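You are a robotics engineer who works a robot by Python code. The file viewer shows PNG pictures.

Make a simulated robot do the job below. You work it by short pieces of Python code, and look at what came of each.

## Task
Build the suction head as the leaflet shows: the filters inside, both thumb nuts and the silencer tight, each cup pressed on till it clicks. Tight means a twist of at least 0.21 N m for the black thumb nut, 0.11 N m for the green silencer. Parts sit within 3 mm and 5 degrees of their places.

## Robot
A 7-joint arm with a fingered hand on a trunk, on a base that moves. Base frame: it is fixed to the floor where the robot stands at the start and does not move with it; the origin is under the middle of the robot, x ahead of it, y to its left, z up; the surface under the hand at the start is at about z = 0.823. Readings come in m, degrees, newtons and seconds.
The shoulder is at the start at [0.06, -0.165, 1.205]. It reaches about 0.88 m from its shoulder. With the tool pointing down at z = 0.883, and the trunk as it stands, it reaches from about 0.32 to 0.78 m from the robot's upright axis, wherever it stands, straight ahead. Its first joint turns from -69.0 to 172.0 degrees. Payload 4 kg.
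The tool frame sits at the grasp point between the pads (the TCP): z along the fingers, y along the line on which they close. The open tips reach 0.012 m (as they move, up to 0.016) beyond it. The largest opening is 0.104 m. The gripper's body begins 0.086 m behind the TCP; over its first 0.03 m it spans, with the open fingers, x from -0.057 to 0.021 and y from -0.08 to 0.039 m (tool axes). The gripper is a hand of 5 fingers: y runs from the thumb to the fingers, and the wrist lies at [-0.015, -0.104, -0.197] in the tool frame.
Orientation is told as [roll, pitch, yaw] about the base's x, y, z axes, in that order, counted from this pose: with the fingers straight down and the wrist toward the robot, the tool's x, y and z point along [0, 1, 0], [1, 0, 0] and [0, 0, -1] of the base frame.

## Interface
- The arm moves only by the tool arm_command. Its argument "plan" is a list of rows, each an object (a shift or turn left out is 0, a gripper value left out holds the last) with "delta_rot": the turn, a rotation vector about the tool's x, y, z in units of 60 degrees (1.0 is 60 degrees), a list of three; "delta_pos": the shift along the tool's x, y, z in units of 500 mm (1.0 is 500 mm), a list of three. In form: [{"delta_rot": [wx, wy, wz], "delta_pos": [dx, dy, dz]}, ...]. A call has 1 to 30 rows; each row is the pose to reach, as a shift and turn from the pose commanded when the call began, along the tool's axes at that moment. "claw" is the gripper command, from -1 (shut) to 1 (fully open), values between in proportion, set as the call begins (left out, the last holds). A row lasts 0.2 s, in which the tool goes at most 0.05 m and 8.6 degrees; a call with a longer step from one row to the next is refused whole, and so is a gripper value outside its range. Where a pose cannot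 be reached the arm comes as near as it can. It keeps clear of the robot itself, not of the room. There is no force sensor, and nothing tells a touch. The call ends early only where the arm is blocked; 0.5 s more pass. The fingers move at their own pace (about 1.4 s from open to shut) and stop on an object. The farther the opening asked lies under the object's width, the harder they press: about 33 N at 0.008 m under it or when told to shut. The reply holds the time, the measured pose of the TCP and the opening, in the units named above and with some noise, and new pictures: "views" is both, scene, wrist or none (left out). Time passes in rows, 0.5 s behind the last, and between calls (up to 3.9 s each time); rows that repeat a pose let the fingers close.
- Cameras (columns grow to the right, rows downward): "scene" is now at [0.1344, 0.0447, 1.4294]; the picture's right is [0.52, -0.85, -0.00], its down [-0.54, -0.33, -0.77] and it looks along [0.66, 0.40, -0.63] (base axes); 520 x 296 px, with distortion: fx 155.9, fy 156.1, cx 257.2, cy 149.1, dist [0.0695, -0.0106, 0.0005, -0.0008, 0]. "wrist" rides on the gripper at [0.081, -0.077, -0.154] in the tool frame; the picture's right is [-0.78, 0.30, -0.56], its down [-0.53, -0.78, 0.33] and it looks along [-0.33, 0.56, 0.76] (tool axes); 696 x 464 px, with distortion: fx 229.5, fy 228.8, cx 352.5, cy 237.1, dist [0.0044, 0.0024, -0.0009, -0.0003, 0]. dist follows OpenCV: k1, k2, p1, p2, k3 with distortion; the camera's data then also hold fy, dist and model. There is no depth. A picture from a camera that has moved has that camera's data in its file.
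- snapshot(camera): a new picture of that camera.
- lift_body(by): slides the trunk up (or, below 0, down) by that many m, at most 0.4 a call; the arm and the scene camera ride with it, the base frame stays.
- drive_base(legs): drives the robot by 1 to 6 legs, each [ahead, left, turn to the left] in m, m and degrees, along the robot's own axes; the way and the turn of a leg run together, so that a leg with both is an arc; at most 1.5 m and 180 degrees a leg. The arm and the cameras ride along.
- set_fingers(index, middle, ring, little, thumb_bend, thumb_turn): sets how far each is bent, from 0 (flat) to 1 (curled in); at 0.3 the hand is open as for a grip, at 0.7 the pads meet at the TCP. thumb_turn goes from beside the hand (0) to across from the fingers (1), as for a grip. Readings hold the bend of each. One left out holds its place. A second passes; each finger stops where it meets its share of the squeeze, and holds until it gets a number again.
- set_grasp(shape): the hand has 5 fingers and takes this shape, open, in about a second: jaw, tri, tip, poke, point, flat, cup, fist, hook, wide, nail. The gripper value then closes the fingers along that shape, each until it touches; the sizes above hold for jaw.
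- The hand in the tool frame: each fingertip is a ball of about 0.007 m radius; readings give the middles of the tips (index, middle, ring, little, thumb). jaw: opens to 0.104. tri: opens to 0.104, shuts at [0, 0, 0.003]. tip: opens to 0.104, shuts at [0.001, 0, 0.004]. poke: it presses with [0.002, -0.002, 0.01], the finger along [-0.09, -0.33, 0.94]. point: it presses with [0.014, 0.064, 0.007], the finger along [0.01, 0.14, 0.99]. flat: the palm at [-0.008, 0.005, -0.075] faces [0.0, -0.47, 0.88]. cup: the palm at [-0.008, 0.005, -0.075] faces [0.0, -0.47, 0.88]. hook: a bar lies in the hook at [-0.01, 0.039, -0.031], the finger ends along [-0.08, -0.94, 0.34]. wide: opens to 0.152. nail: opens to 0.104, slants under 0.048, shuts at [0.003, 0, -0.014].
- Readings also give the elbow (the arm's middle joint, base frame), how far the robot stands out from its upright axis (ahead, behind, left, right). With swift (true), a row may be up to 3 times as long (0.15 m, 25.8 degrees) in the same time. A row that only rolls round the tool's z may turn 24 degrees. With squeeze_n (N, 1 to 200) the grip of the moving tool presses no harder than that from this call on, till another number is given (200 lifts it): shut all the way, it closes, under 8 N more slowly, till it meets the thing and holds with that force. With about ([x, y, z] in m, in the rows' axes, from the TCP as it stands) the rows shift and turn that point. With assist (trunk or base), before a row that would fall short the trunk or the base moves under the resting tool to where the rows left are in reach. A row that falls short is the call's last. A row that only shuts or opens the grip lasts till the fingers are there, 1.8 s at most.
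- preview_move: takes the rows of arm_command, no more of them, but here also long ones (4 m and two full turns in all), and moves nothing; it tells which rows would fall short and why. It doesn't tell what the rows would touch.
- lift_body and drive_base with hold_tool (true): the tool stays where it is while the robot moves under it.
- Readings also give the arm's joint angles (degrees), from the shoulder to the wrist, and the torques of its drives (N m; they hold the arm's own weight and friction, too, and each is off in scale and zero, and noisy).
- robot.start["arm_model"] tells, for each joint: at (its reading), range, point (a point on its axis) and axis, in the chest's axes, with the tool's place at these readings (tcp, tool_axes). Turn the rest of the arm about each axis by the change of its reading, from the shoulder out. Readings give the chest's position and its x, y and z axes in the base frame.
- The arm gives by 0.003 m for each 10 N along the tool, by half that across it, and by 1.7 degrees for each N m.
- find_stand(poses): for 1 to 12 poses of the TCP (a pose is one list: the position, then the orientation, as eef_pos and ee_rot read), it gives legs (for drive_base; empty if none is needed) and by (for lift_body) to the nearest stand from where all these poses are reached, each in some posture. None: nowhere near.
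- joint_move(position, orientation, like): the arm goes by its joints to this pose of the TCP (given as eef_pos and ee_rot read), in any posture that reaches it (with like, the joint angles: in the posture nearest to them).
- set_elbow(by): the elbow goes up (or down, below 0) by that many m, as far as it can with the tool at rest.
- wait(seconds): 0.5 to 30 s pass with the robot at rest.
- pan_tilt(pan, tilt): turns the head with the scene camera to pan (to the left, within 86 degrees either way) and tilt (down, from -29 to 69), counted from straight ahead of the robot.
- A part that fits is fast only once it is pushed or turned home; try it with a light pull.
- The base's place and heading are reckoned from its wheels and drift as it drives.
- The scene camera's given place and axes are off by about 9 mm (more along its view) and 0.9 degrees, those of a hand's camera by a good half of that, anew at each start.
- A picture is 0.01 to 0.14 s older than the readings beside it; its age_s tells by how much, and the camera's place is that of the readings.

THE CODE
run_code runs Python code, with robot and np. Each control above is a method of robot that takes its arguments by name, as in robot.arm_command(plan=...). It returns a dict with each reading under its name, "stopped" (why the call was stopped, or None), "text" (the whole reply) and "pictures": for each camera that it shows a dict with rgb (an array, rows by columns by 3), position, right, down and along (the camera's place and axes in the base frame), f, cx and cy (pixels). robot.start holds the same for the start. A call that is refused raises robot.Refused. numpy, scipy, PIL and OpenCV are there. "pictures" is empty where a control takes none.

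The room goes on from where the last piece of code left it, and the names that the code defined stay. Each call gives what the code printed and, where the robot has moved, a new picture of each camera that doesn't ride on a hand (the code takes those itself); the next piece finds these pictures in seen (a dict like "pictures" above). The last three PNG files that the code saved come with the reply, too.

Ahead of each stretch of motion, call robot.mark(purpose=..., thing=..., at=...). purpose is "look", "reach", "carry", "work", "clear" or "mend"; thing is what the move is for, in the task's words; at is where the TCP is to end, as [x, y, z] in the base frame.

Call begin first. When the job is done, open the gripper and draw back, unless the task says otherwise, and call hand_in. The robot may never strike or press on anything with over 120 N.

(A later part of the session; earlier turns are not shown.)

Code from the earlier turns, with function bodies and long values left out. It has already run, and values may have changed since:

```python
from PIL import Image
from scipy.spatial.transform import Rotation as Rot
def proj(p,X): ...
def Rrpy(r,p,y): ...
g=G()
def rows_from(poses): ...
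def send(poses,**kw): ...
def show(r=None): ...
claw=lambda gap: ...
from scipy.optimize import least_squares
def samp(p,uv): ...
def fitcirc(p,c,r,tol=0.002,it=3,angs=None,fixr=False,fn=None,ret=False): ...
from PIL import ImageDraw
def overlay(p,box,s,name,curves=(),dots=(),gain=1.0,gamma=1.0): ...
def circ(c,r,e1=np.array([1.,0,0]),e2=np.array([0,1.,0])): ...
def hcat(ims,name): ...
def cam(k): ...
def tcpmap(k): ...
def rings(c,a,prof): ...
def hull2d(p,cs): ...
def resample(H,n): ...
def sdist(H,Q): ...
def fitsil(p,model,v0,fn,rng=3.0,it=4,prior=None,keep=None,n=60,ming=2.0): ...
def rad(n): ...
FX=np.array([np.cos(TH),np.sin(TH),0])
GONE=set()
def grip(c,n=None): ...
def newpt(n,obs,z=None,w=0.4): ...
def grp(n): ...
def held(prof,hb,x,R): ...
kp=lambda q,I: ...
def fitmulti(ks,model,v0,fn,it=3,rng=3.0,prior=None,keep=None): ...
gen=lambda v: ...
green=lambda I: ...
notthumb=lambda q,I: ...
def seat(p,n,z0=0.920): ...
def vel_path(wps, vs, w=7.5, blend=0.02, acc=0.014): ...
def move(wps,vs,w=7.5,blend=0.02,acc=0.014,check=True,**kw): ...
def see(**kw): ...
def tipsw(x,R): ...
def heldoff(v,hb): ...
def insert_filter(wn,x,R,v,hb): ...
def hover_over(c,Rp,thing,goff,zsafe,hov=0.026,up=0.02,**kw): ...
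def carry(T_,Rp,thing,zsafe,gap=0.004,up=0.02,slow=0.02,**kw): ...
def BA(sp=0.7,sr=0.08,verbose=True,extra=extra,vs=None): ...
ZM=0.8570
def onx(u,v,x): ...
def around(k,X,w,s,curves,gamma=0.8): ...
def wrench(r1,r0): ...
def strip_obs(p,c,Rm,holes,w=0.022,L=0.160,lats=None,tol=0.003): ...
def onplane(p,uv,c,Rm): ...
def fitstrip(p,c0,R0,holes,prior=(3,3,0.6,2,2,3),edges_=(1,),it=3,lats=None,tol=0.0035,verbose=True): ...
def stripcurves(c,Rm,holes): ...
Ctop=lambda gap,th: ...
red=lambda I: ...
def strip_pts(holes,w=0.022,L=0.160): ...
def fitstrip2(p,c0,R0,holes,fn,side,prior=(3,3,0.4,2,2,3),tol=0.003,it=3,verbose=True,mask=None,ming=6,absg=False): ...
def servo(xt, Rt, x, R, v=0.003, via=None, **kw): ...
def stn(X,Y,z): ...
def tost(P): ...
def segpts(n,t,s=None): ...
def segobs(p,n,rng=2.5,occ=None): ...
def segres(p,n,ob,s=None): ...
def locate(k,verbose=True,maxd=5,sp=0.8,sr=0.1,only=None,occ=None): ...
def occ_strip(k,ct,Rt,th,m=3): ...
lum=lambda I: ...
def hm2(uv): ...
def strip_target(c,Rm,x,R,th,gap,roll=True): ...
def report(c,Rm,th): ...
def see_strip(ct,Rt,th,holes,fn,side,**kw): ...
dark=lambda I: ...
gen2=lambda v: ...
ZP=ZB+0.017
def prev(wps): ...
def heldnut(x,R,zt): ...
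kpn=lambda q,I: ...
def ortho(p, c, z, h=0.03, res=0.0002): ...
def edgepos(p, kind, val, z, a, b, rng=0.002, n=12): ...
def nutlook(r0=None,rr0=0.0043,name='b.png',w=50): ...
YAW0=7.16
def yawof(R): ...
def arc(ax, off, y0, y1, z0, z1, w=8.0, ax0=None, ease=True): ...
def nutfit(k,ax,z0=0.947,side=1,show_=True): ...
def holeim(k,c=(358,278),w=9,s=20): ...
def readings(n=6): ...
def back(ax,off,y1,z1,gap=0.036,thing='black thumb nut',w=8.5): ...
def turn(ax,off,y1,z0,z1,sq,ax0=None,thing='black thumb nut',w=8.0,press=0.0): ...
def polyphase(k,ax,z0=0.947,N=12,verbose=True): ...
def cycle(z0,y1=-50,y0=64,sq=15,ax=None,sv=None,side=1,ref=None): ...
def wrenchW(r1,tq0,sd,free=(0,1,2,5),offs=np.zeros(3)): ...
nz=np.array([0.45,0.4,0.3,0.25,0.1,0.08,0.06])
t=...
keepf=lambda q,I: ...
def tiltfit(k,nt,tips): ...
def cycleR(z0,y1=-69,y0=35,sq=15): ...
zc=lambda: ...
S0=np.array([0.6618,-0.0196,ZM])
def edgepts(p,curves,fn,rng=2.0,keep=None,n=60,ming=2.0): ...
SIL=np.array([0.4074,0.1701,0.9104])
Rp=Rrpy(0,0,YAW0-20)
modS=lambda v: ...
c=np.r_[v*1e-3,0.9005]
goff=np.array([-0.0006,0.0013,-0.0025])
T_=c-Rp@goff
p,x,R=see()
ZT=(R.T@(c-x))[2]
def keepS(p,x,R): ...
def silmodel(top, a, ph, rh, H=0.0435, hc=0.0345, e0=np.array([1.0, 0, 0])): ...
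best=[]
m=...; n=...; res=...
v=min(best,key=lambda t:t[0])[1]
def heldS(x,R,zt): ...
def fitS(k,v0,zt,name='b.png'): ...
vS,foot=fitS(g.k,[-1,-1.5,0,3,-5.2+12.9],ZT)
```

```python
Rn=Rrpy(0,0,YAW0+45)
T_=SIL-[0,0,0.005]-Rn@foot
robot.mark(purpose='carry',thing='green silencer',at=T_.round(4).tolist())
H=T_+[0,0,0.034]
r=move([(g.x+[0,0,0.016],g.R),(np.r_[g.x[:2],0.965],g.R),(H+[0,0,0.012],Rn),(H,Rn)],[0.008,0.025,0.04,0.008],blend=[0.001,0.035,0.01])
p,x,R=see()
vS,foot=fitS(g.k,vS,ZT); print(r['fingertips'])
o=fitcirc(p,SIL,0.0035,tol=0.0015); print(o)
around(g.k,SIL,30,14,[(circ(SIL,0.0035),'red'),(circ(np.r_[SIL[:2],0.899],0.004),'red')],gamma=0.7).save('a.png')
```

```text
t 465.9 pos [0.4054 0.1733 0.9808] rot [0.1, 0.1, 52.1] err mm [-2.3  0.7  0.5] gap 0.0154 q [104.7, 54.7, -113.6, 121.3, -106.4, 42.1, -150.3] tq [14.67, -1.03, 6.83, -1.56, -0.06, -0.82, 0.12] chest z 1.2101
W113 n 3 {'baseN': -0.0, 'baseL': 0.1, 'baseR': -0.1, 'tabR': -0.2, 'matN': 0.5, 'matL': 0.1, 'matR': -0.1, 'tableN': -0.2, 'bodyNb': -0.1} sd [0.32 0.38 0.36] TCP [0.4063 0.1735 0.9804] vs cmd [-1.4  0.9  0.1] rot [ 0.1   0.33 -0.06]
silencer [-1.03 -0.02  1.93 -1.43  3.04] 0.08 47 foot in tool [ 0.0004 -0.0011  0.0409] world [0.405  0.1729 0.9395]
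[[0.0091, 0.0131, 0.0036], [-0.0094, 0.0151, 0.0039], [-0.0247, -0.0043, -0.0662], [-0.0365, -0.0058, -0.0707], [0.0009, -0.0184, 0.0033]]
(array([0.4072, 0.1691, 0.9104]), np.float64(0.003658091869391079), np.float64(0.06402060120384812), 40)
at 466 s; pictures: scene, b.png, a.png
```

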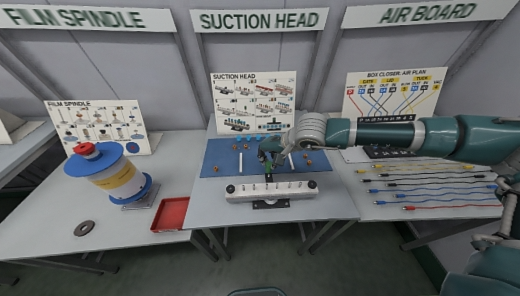

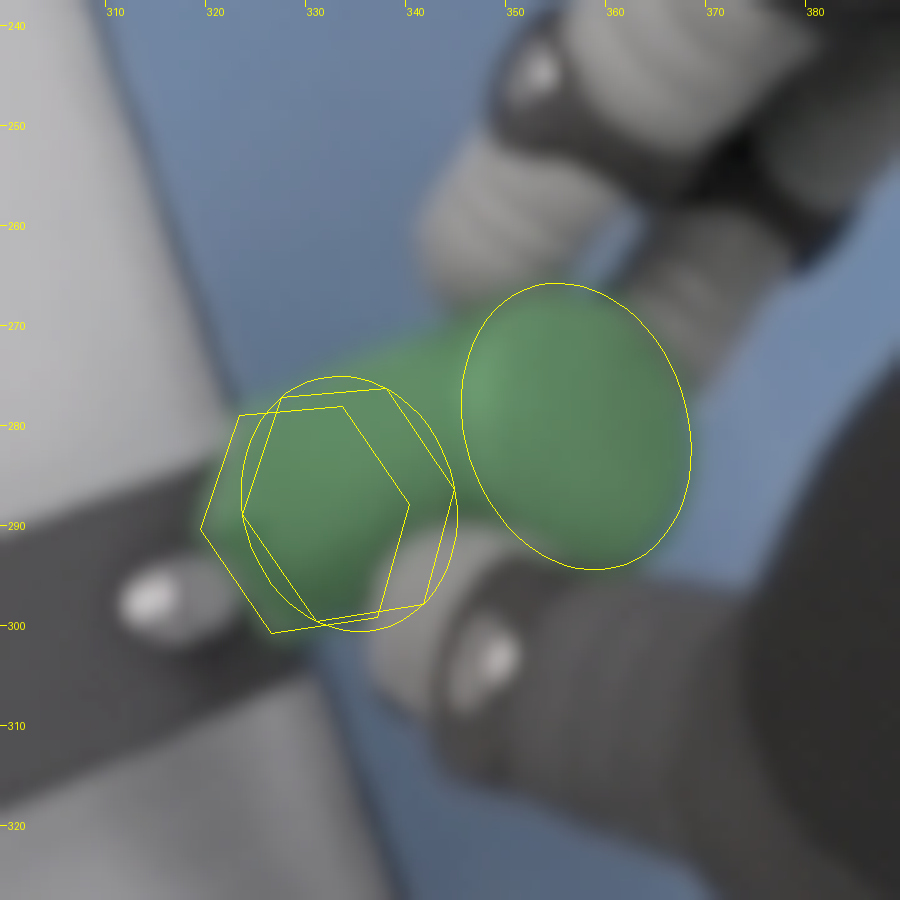

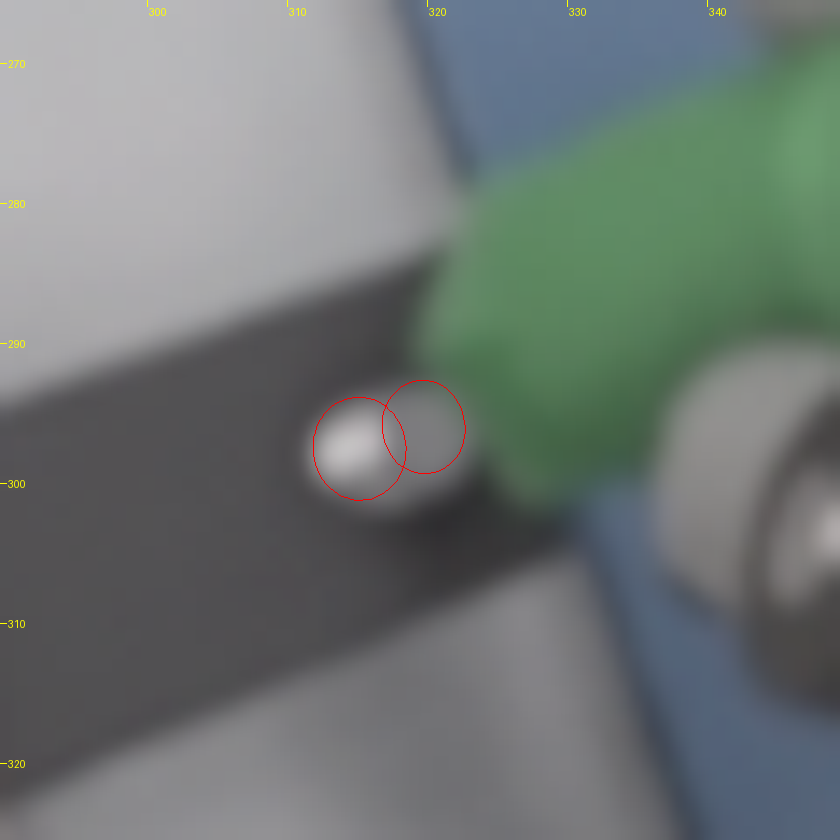

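```python
def edgeptsG(p,curves,keep,n=120,rng=1.8,ming=4):
    P,Nn=resample(hull2d(p,curves),n); t=np.linspace(-rng,rng,25)
    I=samp(p,(P[:,None,:]+t[None,:,None]*Nn[:,None,:]).reshape(-1,2)).reshape(len(P),25,3)
    Gd=np.abs(np.gradient(I@np.array([.3,.59,.11]),axis=1))/(t[1]-t[0]); Q=[]
    for i in range(len(P)):
        j=np.argmax(Gd[i])
        if j in(0,24) or Gd[i,j]<ming: continue
        a,b,c=Gd[i,j-1:j+2]; q=P[i]+(t[j]+0.5*(a-c)/(a-2*b+c-1e-9)*(t[1]-t[0]))*Nn[i]
        if keep(q,I[i]): Q.append(q)
    return np.array(Q)
def showQ(k,c,w,s,curves,Q,name,gamma=0.7):
    p=cam(k); u,v=proj(p,c)[0].round().astype(int); im=overlay(p,(u-w,v-w,u+w,v+w),s,None,curves,gamma=gamma); d=ImageDraw.Draw(im)
    for q in Q:
        X,Y=(q-[u-w,v-w]+.5)*s; d.ellipse([X-2,Y-2,X+2,Y+2],fill='red')
    if name: im.save(name)
    return im
ims=[]
for k,v0 in (('W112',[-0.87,-2.07,-0.5,-0.1,5.4]),(g.k,vS)):
    p=cam(k); x,R=tcpmap(k); tu=[proj(p,t)[0] for t in [tipsw(x,R)[i] for i in (0,1,4)]]
    keep=lambda q,I: min(np.linalg.norm(q-t) for t in tu)>10.5 and not (q[1]>290 and 334<q[0]<359)
    m=heldS(x,R,ZT); Qg=edgepts(p,m(v0),green,2.5,keep=keep,n=120,ming=1.5)
    s=least_squares(lambda v:sdist(hull2d(p,m(v)),Qg),v0,loss='cauchy',f_scale=0.5); print(k,s.x.round(2))
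    ims.append(showQ(k,x-[0,0,0.017],32,11,m(s.x),Qg,None))
hcat(ims,'a.png')
```

```text
W112 [-0.88 -2.05 -0.48 -0.15  5.45]
W113 [-1.05 -0.07  1.98 -1.37  3.46]
at 466 s; pictures: a.png
```

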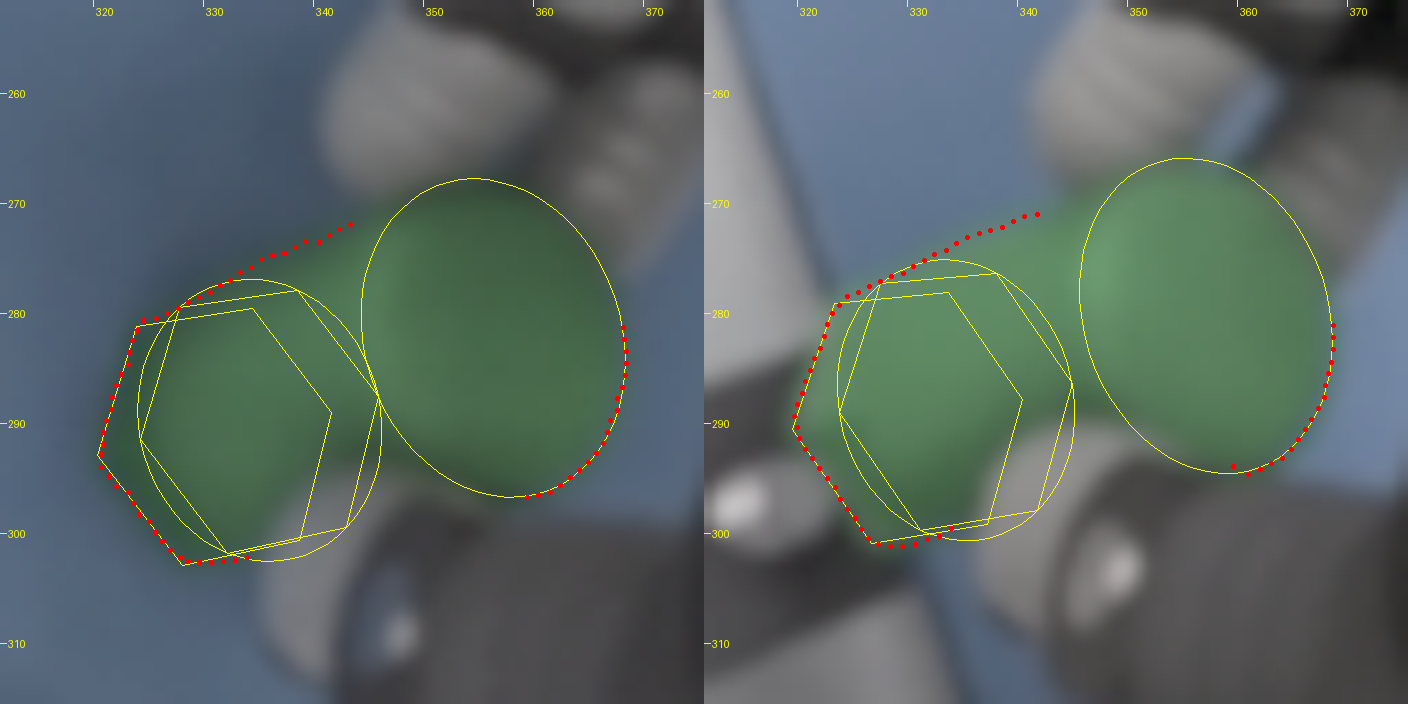

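```python
Rl=Rot.from_rotvec(np.radians([-1.1,-1.5,0])).as_matrix(); Rt=Rn@Rl
foot=np.array([0.0002,-0.0009,0.0409]); print('axis',Rt@np.array([np.radians(1.5),np.radians(-1.1),1]))
SV=np.array([0.4074,0.1694,0.9104])
p=cam(g.k); x,R=tcpmap(g.k)
xt=SV+[0,0,0.002]-Rt@foot
r=servo(xt,Rt,x,R,v=0.006,via=-0.014)
p,x,R=see()
vS,f2=fitS(g.k,vS,ZT)
def tabedges(p):
    return [round(float(np.median(edgepos(p,'X',s_*0.0131,0.899,0.032,0.052,rng=0.003,n=8)))*1e3,2) for s_ in (1,-1)]
for k in ('W113',g.k): print(k,tabedges(cam(k)),np.median(edgepos(cam(k),'Y',0.0219,ZP,-0.01,0.01)).round(4))
around(g.k,SIL,45,10,[(circ(SV,0.0035),'red'),(circ(np.r_[SV[:2],0.899],0.004),'red')],gamma=0.7).save('a.png')
```

```text
axis [ 0.     -0.     -1.0005]
t 467.8 pos [0.4072 0.1699 0.9529] rot [-1.8, -1.1, 52.2] err mm [-1.   0.8 -0.3] gap 0.0154 q [100.6, 55.1, -114.4, 122.1, -116.2, 40.2, -146.0] tq [14.17, -0.39, 6.97, -1.35, -0.14, -0.85, 0.14] chest z 1.21
W114 n 4 {'baseN': -0.1, 'baseL': -0.1, 'baseR': -0.0, 'tabR': -0.3, 'matN': 0.5, 'matL': 0.1, 'matR': -0.2, 'tableN': -0.3, 'bodyNb': -0.1} sd [0.3  0.33 0.38] TCP [0.4067 0.1702 0.9528] vs cmd [-1.5  1.1 -0.4] rot [ 0.    0.15 -0.09]
silencer [-1.09 -0.    2.44 -1.69  5.97] 0.11 49 foot in tool [ 0.0008 -0.0013  0.0409] world [0.4068 0.1695 0.9119]
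W113 [13.61, -13.76] 0.0214
W114 [13.46, -13.79] 0.0214
at 468 s; pictures: scene, b.png, a.png
```

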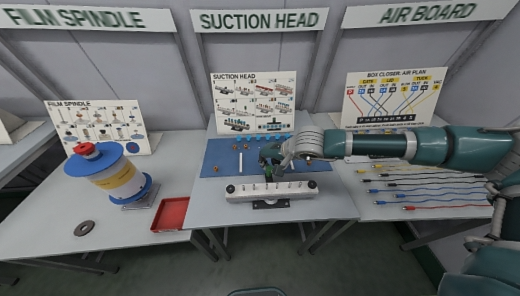

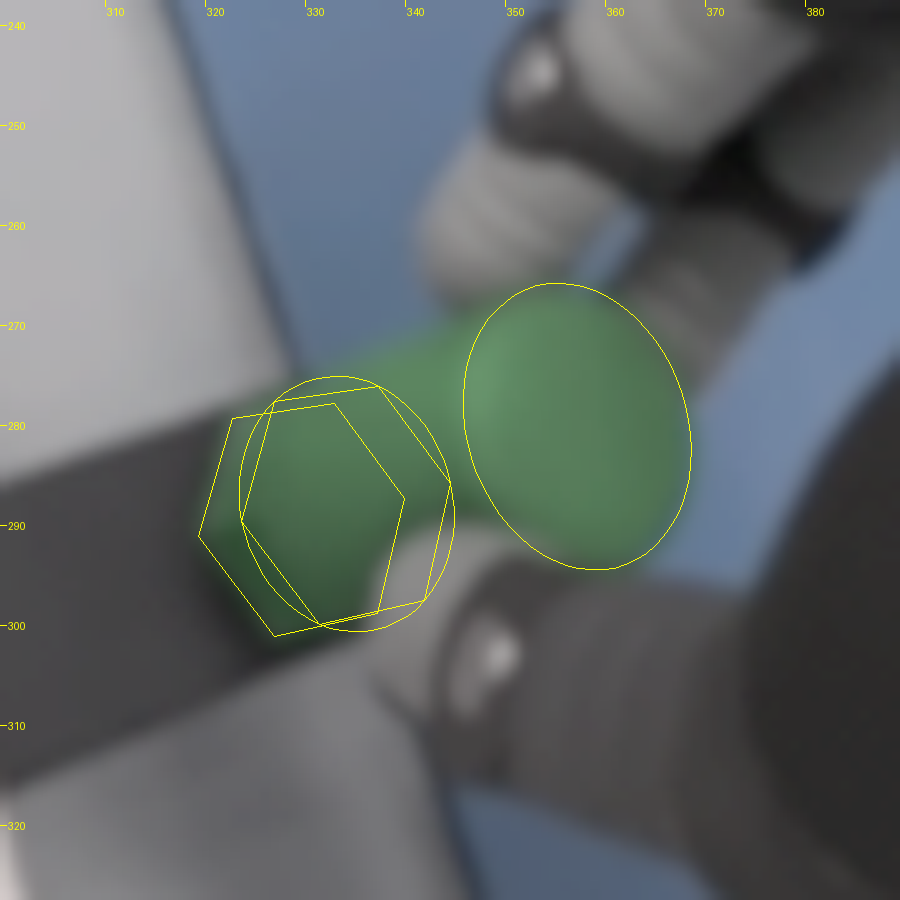

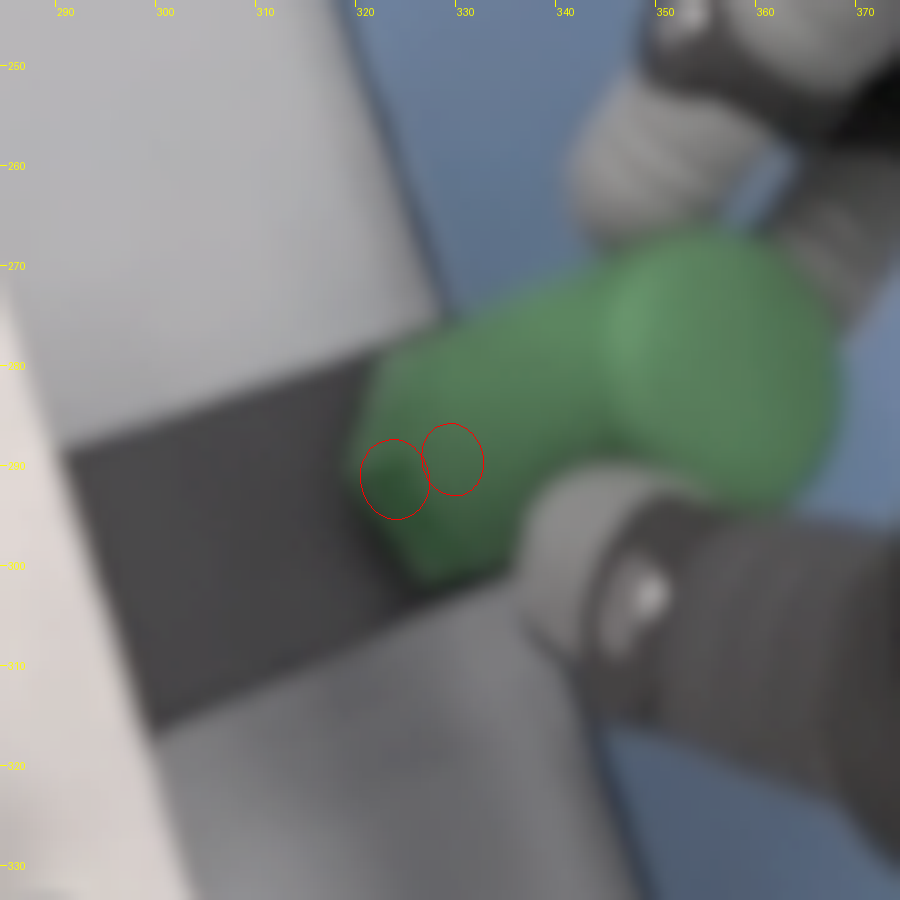

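```python
r0=g.r; z_a=x[2]-g.x[2]
r=move([(g.x+[0.0003,-0.0001,-0.0045],g.R)],[0.0015],acc=0.0015)
p,x,R=see(); vS,f2=fitS(g.k,vS,ZT); print('dz',(x[2]-g.x[2]-z_a)*1e3,wrench(r,r0),r['fingertips'])
```

```text
t 469.2 pos [0.4077 0.17   0.9483] rot [-1.8, -1.1, 52.2] err mm [-0.8  1.  -0.4] gap 0.0166 q [100.0, 54.9, -114.5, 121.6, -116.6, 39.8, -146.0] tq [15.03, -0.19, 7.49, -0.99, -0.13, -0.82, 0.02] chest z 1.2101
W115 n 4 {'baseN': 0.0, 'baseL': 0.0, 'baseR': -0.1, 'tabR': -0.4, 'matN': 0.5, 'matL': 0.1, 'matR': -0.2, 'tableN': -0.3, 'bodyNb': -0.2} sd [0.26 0.34 0.34] TCP [0.408  0.17   0.9482] vs cmd [-0.5  0.9 -0.5] rot [ 0.    0.22 -0.1 ]
silencer [-1.82 -0.14  4.07 -1.7   4.51] 0.15 49 foot in tool [ 0.0013 -0.0014  0.0409] world [0.4075 0.1695 0.9072]
dz -0.10770057148112855 [ 1.16  1.19 -2.9   0.1  -0.09 -0.17] [[0.0101, 0.0125, 0.0027], [-0.0095, 0.0136, 0.0041], [-0.0247, -0.0043, -0.0662], [-0.0365, -0.0058, -0.0707], [0.0009, -0.0184, 0.0033]]
at 469 s; pictures: scene, b.png
```

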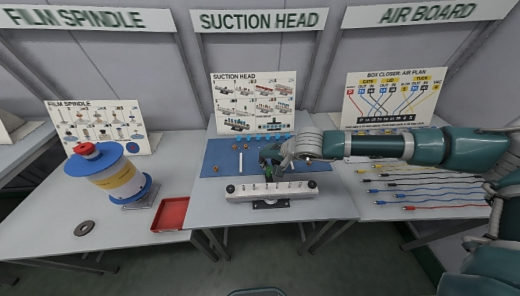

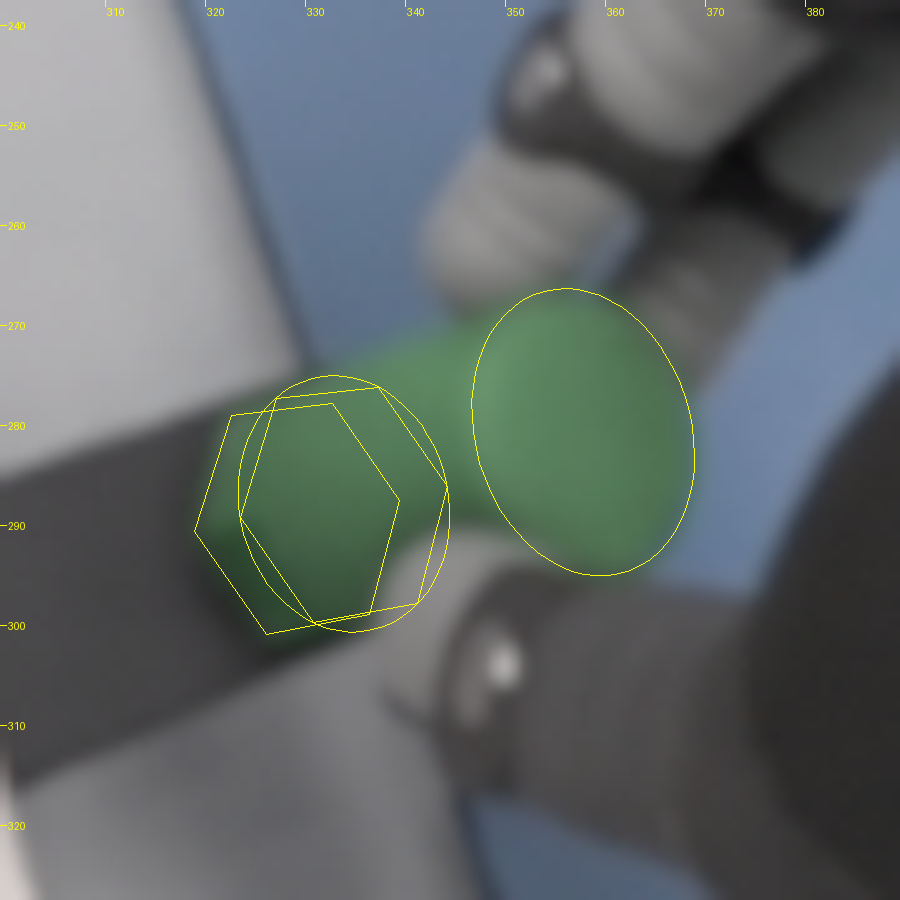

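```python
print('top',x+R@np.r_[vS[:2]*1e-3,ZT]); r1=g.r
r=move([(g.x+[-0.0013,0.0004,-0.0036],g.R)],[0.0015],acc=0.0015)
p,x,R=see(); vS,f2=fitS(g.k,vS,ZT); print('dz',(x[2]-g.x[2]-z_a)*1e3,wrench(r,r1),wrench(r,r0),r['fingertips']); print('top',x+R@np.r_[vS[:2]*1e-3,ZT])
```

```text
top [0.4092 0.1687 0.9508]
t 470.2 pos [0.4064 0.1706 0.9468] rot [-1.8, -1.2, 52.2] err mm [-0.8  1.2  1.7] gap 0.0148 q [99.6, 55.0, -114.5, 121.8, -117.5, 39.7, -145.4] tq [14.16, -0.44, 6.58, -1.08, -0.1, -0.58, -0.03] chest z 1.2101
W116 n 4 {'baseN': -0.0, 'baseL': -0.1, 'baseR': -0.1, 'tabR': -0.4, 'matN': 0.5, 'matL': 0.1, 'matR': -0.2, 'tableN': -0.3, 'bodyNb': -0.1} sd [0.27 0.32 0.34] TCP [0.4067 0.1704 0.946 ] vs cmd [-0.5  1.   1. ] rot [ 0.02  0.16 -0.11]
silencer [-1.33 -0.04  2.55 -2.24  6.28] 0.15 49 foot in tool [ 0.0006 -0.0017  0.0409] world [0.4066 0.1693 0.9051]
dz 1.358580528148301 [-0.51 -0.52  2.26  0.18 -0.1  -0.02] [ 0.62  0.67 -0.66  0.28 -0.2  -0.19] [[0.0086, 0.0146, 0.0042], [-0.009, 0.0147, 0.0031], [-0.0247, -0.0043, -0.0662], [-0.0365, -0.0058, -0.0707], [0.0009, -0.0184, 0.0033]]
top [0.4076 0.1696 0.9487]
at 470 s; pictures: scene, b.png
```

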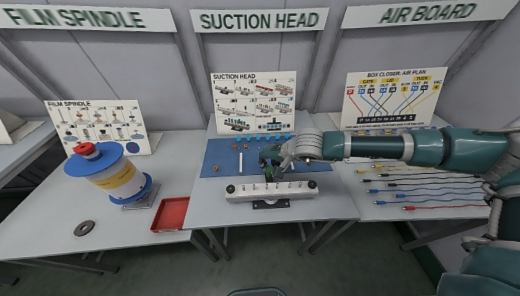

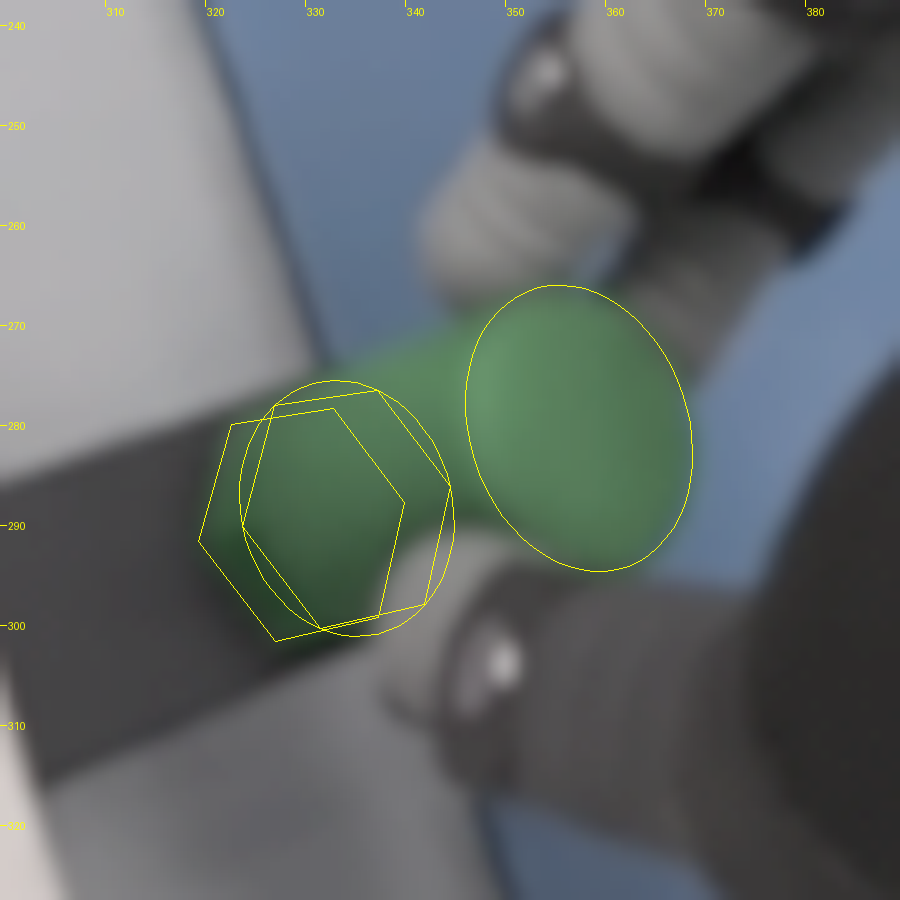

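```python
def arc(ax,off,y0,y1,z0,z1,w=8.0,ax0=None,ease=True,L0=None,L1=None):
    n=int(np.ceil(abs(y1-y0)/w))+(2 if ease else 0)
    wt=np.ones(n)
    if ease and n>=5: wt[[0,-1]]=0.35; wt[[1,-2]]=0.75
    s=np.cumsum(wt)/wt.sum(); P=[]
    l0=np.zeros(3) if L0 is None else Rot.from_matrix(L0).as_rotvec(); l1=np.zeros(3) if L1 is None else Rot.from_matrix(L1).as_rotvec()
    for u in s:
        Rr=Rrpy(0,0,YAW0+y0+(y1-y0)*u)@Rot.from_rotvec(l0+(l1-l0)*u).as_matrix()
        a=np.array(ax[:2]) if ax0 is None else np.array(ax0[:2])+(np.array(ax[:2])-np.array(ax0[:2]))*min(1,3*u)
        P.append((np.r_[a-(Rr@np.r_[off[:2],0])[:2],z0+(z1-z0)*u],Rr))
    return P
AXS=np.array([0.4076,0.1696]); offS=np.array([-0.0011,0.0,0])
Lc=Rrpy(0,0,YAW0+45).T@g.R; print(np.degrees(Rot.from_matrix(Lc).as_rotvec()),g.x+g.R@offS)
P=arc(AXS,offS,45,-150,g.x[2],g.x[2]-0.0003,ax0=g.x+g.R@offS,L0=Lc,L1=Lc)
t=robot.preview_move(plan=rows_from(P))['text']; print(len(P),t[:300]); assert t.startswith('every')
robot.mark(purpose='work',thing='green silencer',at=P[-1][0].round(4).tolist())
r=send(P); show(r); print(r['fingertips'],r['elbow'])
p,x,R=see(); vS,f2=fitS(g.k,vS,ZT); print('top',x+R@np.r_[vS[:2]*1e-3,ZT])
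Image.fromarray(p['rgb']).resize((1392,928),Image.BICUBIC).save('a.png')
```

```text
[-1.2263 -1.8249 -0.0565] [0.4081 0.1688 0.9451]
27 would fall short: row 25, 26, 27 (row 25: joint 7 at its end (1 is at the shoulder); short by 0.001 m and 160.0 degrees; another posture of the arm reaches the last pose; with assist the robot looks for a place from which the rows are in reach)
fingertips at the last pose, as now bent (base frame): 
Traceback (most recent call last):
  File "code137", line 15, in <module>
    t=robot.preview_move(plan=rows_from(P))['text']; print(len(P),t[:300]); assert t.startswith('every')
                                                                                   ~~~~~~~~~~~~^^^^^^^^^
AssertionError
at 470 s; pictures: scene
```

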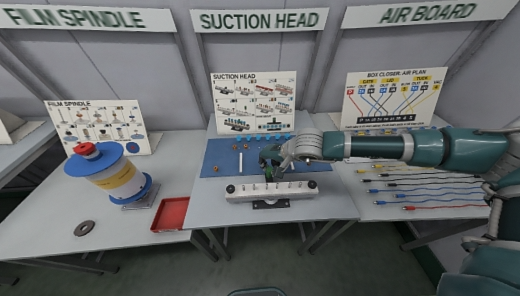

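```python
def rows_from(poses):
    out=[]; last=np.zeros(3)
    for x_,R_ in poses:
        rv=Rot.from_matrix(g.R.T@R_).as_rotvec(); a=np.linalg.norm(rv)
        if a>1.5:
            rv2=rv*(1-2*np.pi/a)
            if np.linalg.norm(rv2-last)<np.linalg.norm(rv-last): rv=rv2
        last=rv
        out.append(dict(delta_pos=(g.R.T@(x_-g.x)/0.5).tolist(),delta_rot=(rv/np.radians(60)).tolist()))
    return out
t=robot.preview_move(plan=rows_from(P))['text']; print(len(P),t[:300]); assert t.startswith('every')
robot.mark(purpose='work',thing='green silencer',at=P[-1][0].round(4).tolist())
r=send(P); show(r); print(r['fingertips'],r['elbow'])
p,x,R=see(); vS,f2=fitS(g.k,vS,ZT); print('top',x+R@np.r_[vS[:2]*1e-3,ZT])
Image.fromarray(p['rgb']).resize((1392,928),Image.BICUBIC).save('a.png')
```

```text
27 every row is in reach
fingertips at the last pose, as now bent (base frame): [[0.402, 0.154, 0.941], [0.39, 0.167, 0.941], [0.398, 0.191, 1.011], [0.393, 0.202, 1.017], [0.422, 0.18, 0.941]]
t 476.3 pos [0.4077 0.1695 0.9456] rot [-1.8, -1.5, -142.6] err mm [-0.6  0.8  0.8] gap 0.0159 q [87.2, 21.8, -97.7, 78.8, -71.4, 114.4, 29.5] tq [19.56, 0.62, 6.55, -0.45, 0.78, 0.2, -0.08] chest z 1.2115
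[[0.0086, 0.0146, 0.0042], [-0.009, 0.0143, 0.0033], [-0.0247, -0.0043, -0.0662], [-0.0365, -0.0058, -0.0707], [0.002, -0.0179, 0.0031]] [0.3309, -0.0323, 1.1941]
W117 n 3 {'tabF': 0.3, 'matN': -0.1, 'matR': -0.2} sd [0.5  0.45 0.54] TCP [0.408  0.169  0.9453] vs cmd [-0.3  0.3  0.5] rot [-0.27  0.23  0.04]
silencer [-0.6  -0.24  3.04 -2.26  1.88] 0.16 49 foot in tool [ 0.0017 -0.002   0.0409] world [0.409  0.1692 0.9043]
top [0.4079 0.1696 0.9479]
at 476 s; pictures: scene, b.png, a.png
```

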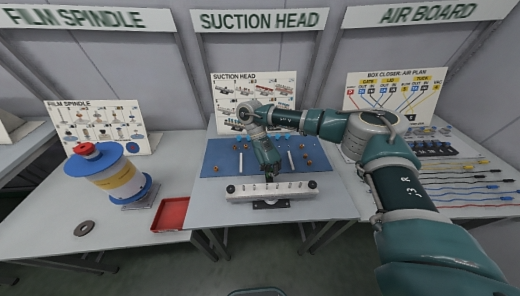

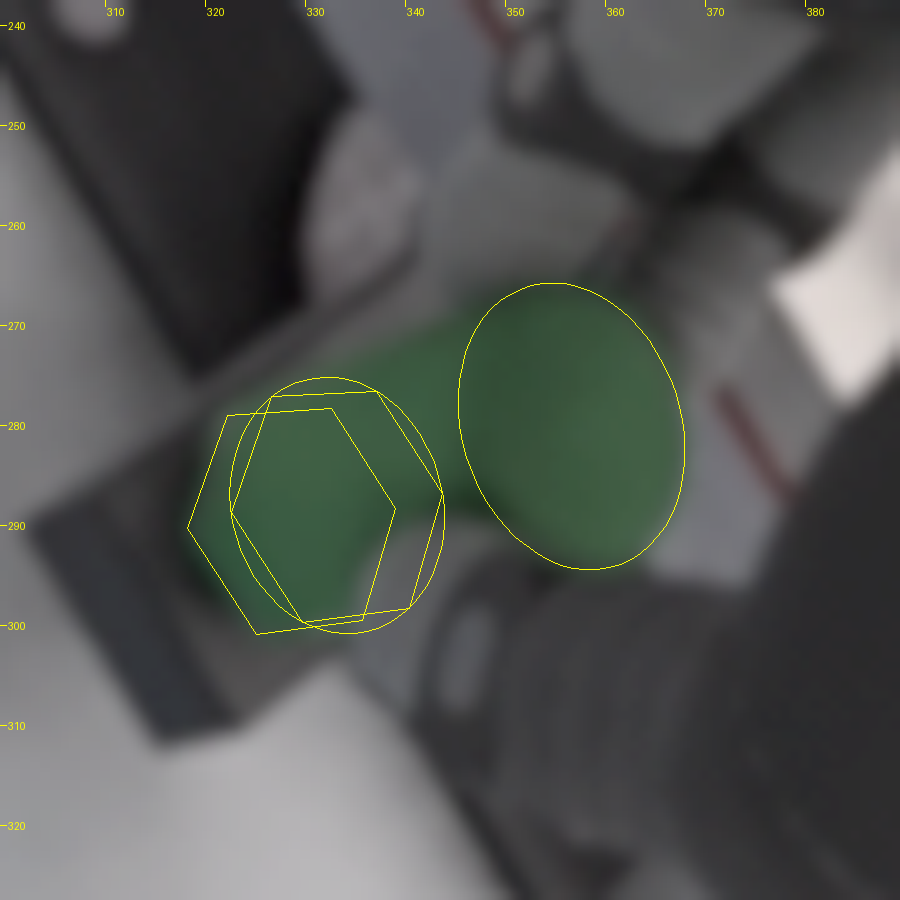

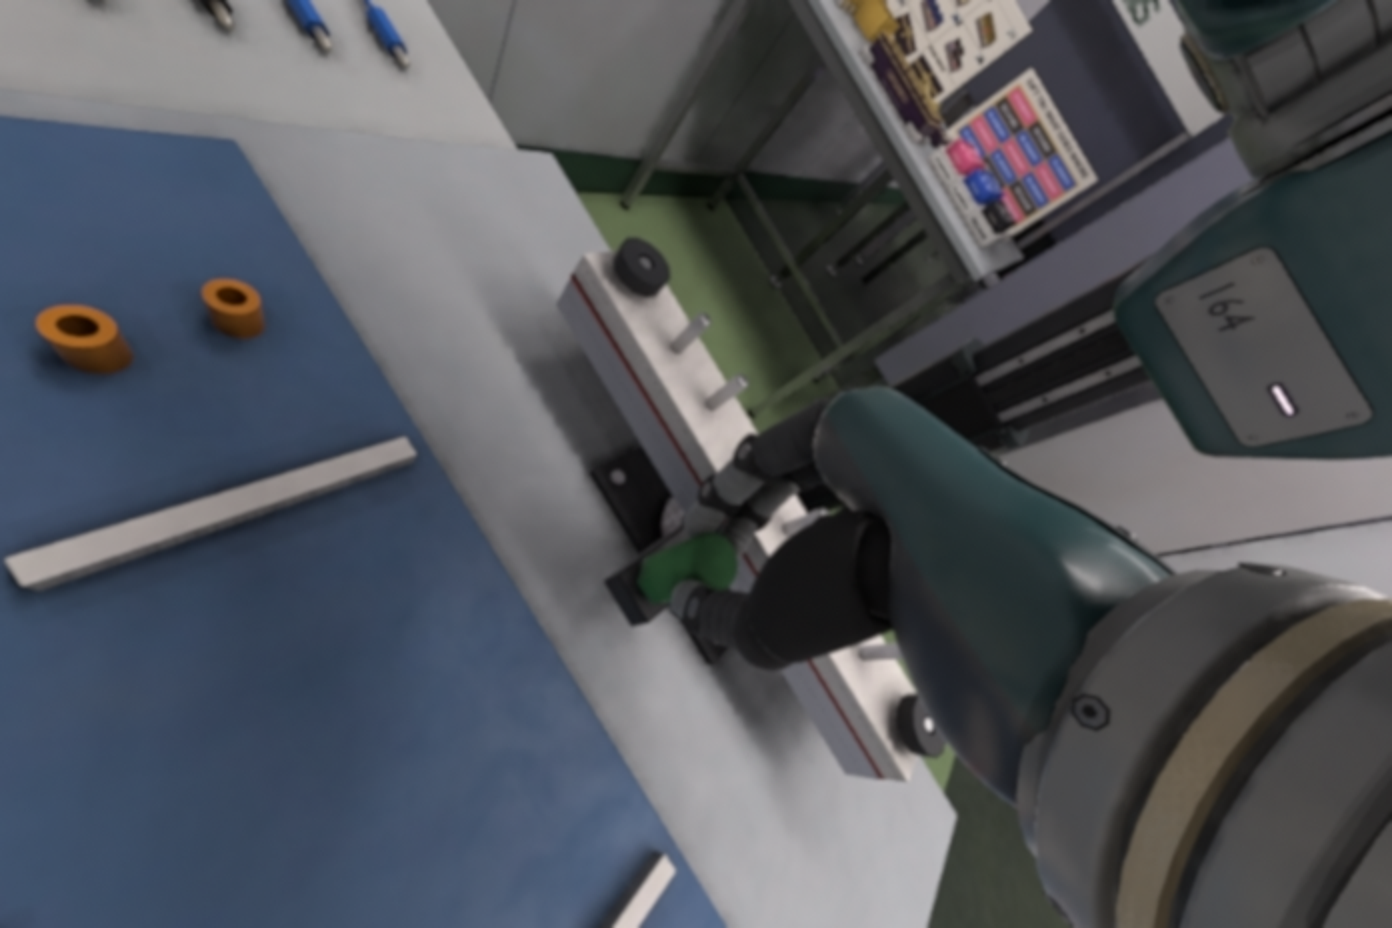

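```python
offS=np.array([-0.0006,0.0008,0]); RS=[r]
P=[(g.x,g.R)]+arc(AXS,offS,-150,48,g.x[2],0.9452,w=8.5,ax0=g.x+g.R@offS,L0=Lc)
t=robot.preview_move(plan=rows_from(P))['text']; print(len(P),t[:30]); assert t.startswith('every')
robot.mark(purpose='work',thing='green silencer',at=P[-1][0].round(4).tolist())
r=send(P,claw=claw(0.032)); show(r)
def silfit(k,z0,name='b.png'):
    p=cam(k); x,R=tcpmap(k); tu=[proj(p,t)[0] for t in [tipsw(x,R)[i] for i in (0,1,4)]]
    keep=lambda q,I: min(np.linalg.norm(q-t) for t in tu)>10.5
    m=lambda v:silmodel(np.array([v[0]*1e-3,v[1]*1e-3,z0]),np.array([np.radians(v[2]),np.radians(v[3]),-1.]),v[4],0.012,hc=0.0355)
    o=[]
    for ph in (0,20,40):
        v,res,n=fitsil(p,m,[407.4,169.5,0,0,ph],green,prior=[3,3,3,3,60],keep=keep,n=90); Q=edgepts(p,m(v),green,2.0,keep=keep,n=90)
        o.append((np.mean(np.minimum(np.abs(sdist(hull2d(p,m(v)),Q)),1)),v,n))
    res,v,n=min(o,key=lambda t:t[0]); c=np.r_[v[:2]*1e-3,z0]; d=c-p['position']; h=d[:2]/np.linalg.norm(d[:2]); sl=np.linalg.norm(d[:2])/-d[2]
    bias=np.median(edgepos(p,'Y',0.0219,ZP,-0.01,0.01))-0.0214
    e=c[:2]-bias*FX[:2]-np.array([0.4074,0.1694]); z=z0+(e@h)/sl; cc=p['position']+d*(z-p['position'][2])/d[2]
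    print('silencer',v.round(2),round(res,2),n,'top z %.4f'%z,'phase %.1f'%(v[4]%60),'in tool',R.T@(cc-x))
    around(k,x-[0,0,0.015],45,10,m(v),gamma=0.7).save(name); return z,v[4]%60
p,x,R=see(); z,ph=silfit(g.k,0.948); PH=[ph]
```

```text
27 every row is in reach
fingerti
t 482.8 pos [0.4069 0.1702 0.9465] rot [-0.2, 0.2, 55.1] err mm [0.2 0.9 1.3] gap 0.0303 q [111.4, 50.5, -128.6, 119.8, -108.9, 30.7, -149.1] tq [14.97, -1.83, 6.21, -1.25, 0.06, -0.8, 0.02] chest z 1.2105
W118 n 3 {'baseN': -0.0, 'baseL': -0.2, 'baseR': -0.3, 'matN': 0.5, 'matL': 0.1, 'matR': -0.1, 'tableN': -0.1, 'bodyNb': -0.2} sd [0.28 0.39 0.35] TCP [0.4055 0.1698 0.9453] vs cmd [-1.1  0.5  0.1] rot [-0.25  0.12 -0.73]
silencer [407.52 169.19  -0.83   0.36  37.83] 0.17 74 top z 0.9481 phase 37.8 in tool [-0.0019  0.0007 -0.0028]
at 483 s; pictures: scene, b.png
```

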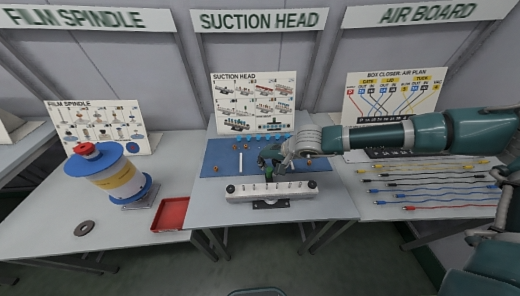

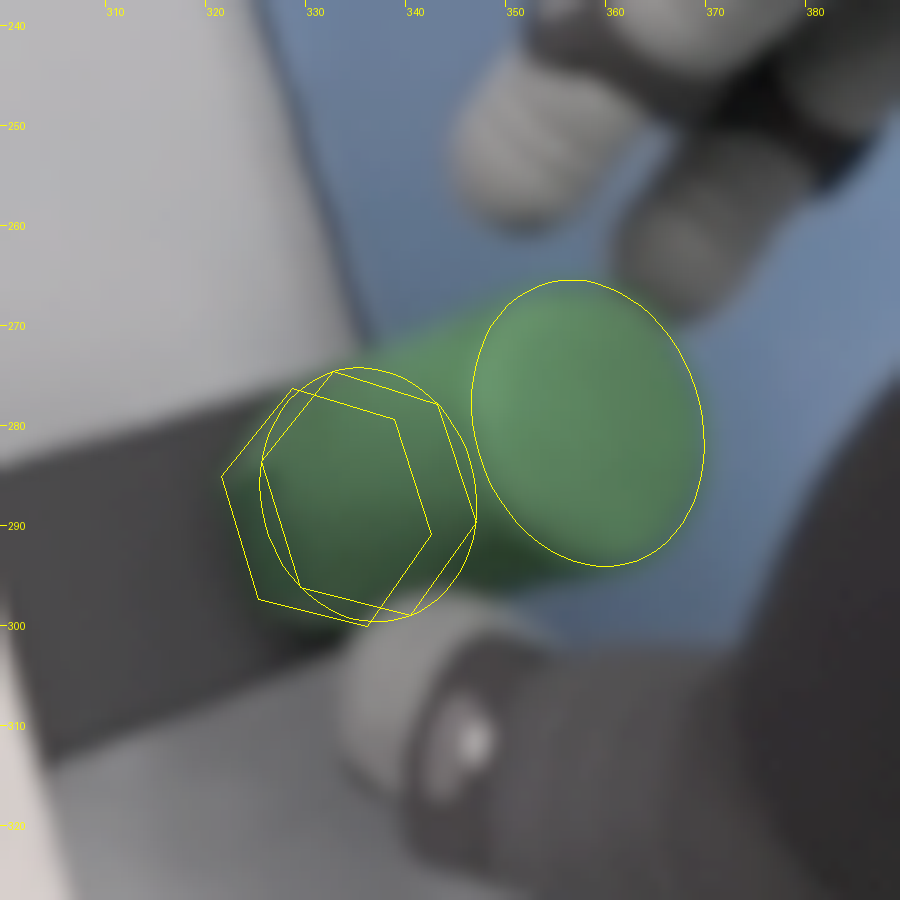

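```python
AXS0=AXS+[0.0009,-0.0005]; RS=[]; NS=[1]
def cycleS(z0,y1=-145,y0=48,sq=11):
    ya=yawof(g.R)
    r=turn(AXS,offS,y1,z0,z0-0.0006,sq,ax0=AXS0,press=0.0004,thing='green silencer')
    w_=None
    if len(RS)>=2: w_=wrenchW(r,np.mean([q['joint torques'] for q in RS],0),nz)[0]; print('  wrench',w_)
    RS.append(r); NS[0]+=1
    p,x,R=see(verbose=False); v,f=fitS(g.k,[-0.6,0.5,1,-1,(PH[-1]-YAW0-ya)%60],(R.T@(np.r_[x[:2],ZS[0]-0.0006]-x))[2],name='a.png'); lag=(v[4]-(PH[-1]-YAW0-ya)+30)%60-30; print('  lag in hand %.1f'%lag)
    if r['stopped'] or (w_ is not None and w_[3]>0.16) or abs(lag)>12: print('LOAD'); return None
    r=back(AXS0,offS,y0,z0-0.0007,gap=0.032,thing='green silencer')
    p,x,R=see(verbose=False); z,ph=silfit(g.k,round(ZS[0]-0.0007,4)); ZS[0]=z
    lag=(ph-PH[-1]+(ya-y1)+30)%60-30; PH.append(ph); print('  stroke',NS[0],'lag %.1f'%lag)
    return z,lag
ZS=[0.9481]
for i in range(3):
    o=cycleS(ZS[0]-0.0027)
    if o is None or abs(o[1])>12: break
```

```text
t 489.2 pos [0.408  0.1699 0.9455] rot [0.0, -0.2, -138.1] err mm [-0.6  0.2  1.1] gap 0.0165 q [99.9, 18.0, -116.8, 81.4, -61.9, 102.7, 23.0] tq [19.23, 0.67, 6.57, -1.22, 1.2, 0.58, 0.06] chest z 1.2097
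  tips [0.0104, 0.0147, 0.0037] [-0.009, 0.0161, 0.0038] [0.0013, -0.0158, 0.0032]
silencer [-0.17  0.82  1.28 -0.89 42.96] 0.22 47 foot in tool [0.0008 0.0001 0.0412] world [0.409  0.1696 0.904 ]
  lag in hand 0.3
t 495.6 pos [0.407  0.1704 0.9471] rot [0.0, -0.1, 55.1] err mm [-0.6  1.6  2.4] gap 0.0311 q [111.1, 50.4, -128.7, 119.5, -109.0, 30.3, -149.1] tq [15.57, -1.26, 6.92, -1.57, 0.03, -0.74, 0.07] chest z 1.2107
silencer [407.82 169.54  -1.5   -0.5   27.23] 0.22 77 top z 0.9478 phase 27.2 in tool [-0.0006 -0.0006 -0.0023]
  stroke 2 lag 2.4
t 502.7 pos [0.4073 0.1692 0.9456] rot [0.0, -0.2, -137.9] err mm [-1.3 -0.5  1.5] gap 0.0182 q [99.2, 18.0, -116.6, 81.1, -62.4, 102.7, 22.9] tq [19.05, 0.34, 6.83, -2.47, 0.55, -0.17, -0.06] chest z 1.2141
  tips [0.0091, 0.0136, 0.0043] [-0.0092, 0.0135, 0.0038] [-0.0002, -0.018, 0.0033]
silencer [-0.05 -0.48  0.89 -0.54 37.82] 0.24 47 foot in tool [ 0.0006 -0.0009  0.0415] world [0.4089 0.1695 0.9037]
  lag in hand 5.7
t 509.1 pos [0.4073 0.17   0.9442] rot [0.0, 0.1, 55.5] err mm [-0.3  1.2 -0.2] gap 0.033 q [111.1, 50.5, -128.6, 119.3, -107.8, 30.3, -150.5] tq [15.46, -0.63, 6.61, -1.38, 0.09, -0.83, 0.04] chest z 1.2104
silencer [406.79 169.34  -0.42  -0.27  18.29] 0.23 73 top z 0.9464 phase 18.3 in tool [-0.0004 -0.0004 -0.0024]
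  stroke 3 lag 4.1
t 516.4 pos [0.4089 0.1689 0.9437] rot [0.2, -0.2, -137.9] err mm [ 0.3 -0.8  1. ] gap 0.0183 q [99.2, 18.1, -116.2, 81.4, -62.7, 103.0, 23.2] tq [19.21, -0.61, 6.62, -2.22, 1.05, 0.1, 0.01] chest z 1.2099
  tips [0.0093, 0.015, 0.0043] [-0.0088, 0.0149, 0.0037] [0.0007, -0.0171, 0.003]
  wrench [ 0.06 -0.82 -0.12  0.06]
silencer [-0.8   0.41  1.37 -0.07 27.7 ] 0.25 48 foot in tool [0.0002 0.0004 0.0411] world [0.4088 0.1692 0.9023]
  lag in hand 4.6
t 522.9 pos [0.4054 0.1688 0.9448] rot [0.2, 0.2, 55.3] err mm [-2.2  0.   1.8] gap 0.0321 q [110.2, 50.8, -128.1, 119.4, -108.9, 30.5, -149.9] tq [15.61, -0.59, 6.79, -1.24, 0.11, -0.78, 0.05] chest z 1.2135
silencer [407.74 169.26  -0.94   0.25   6.22] 0.19 75 top z 0.9462 phase 6.2 in tool [-0.0011  0.0006 -0.0025]
  stroke 4 lag 0.9
at 523 s; pictures: scene, a.png, b.png
```

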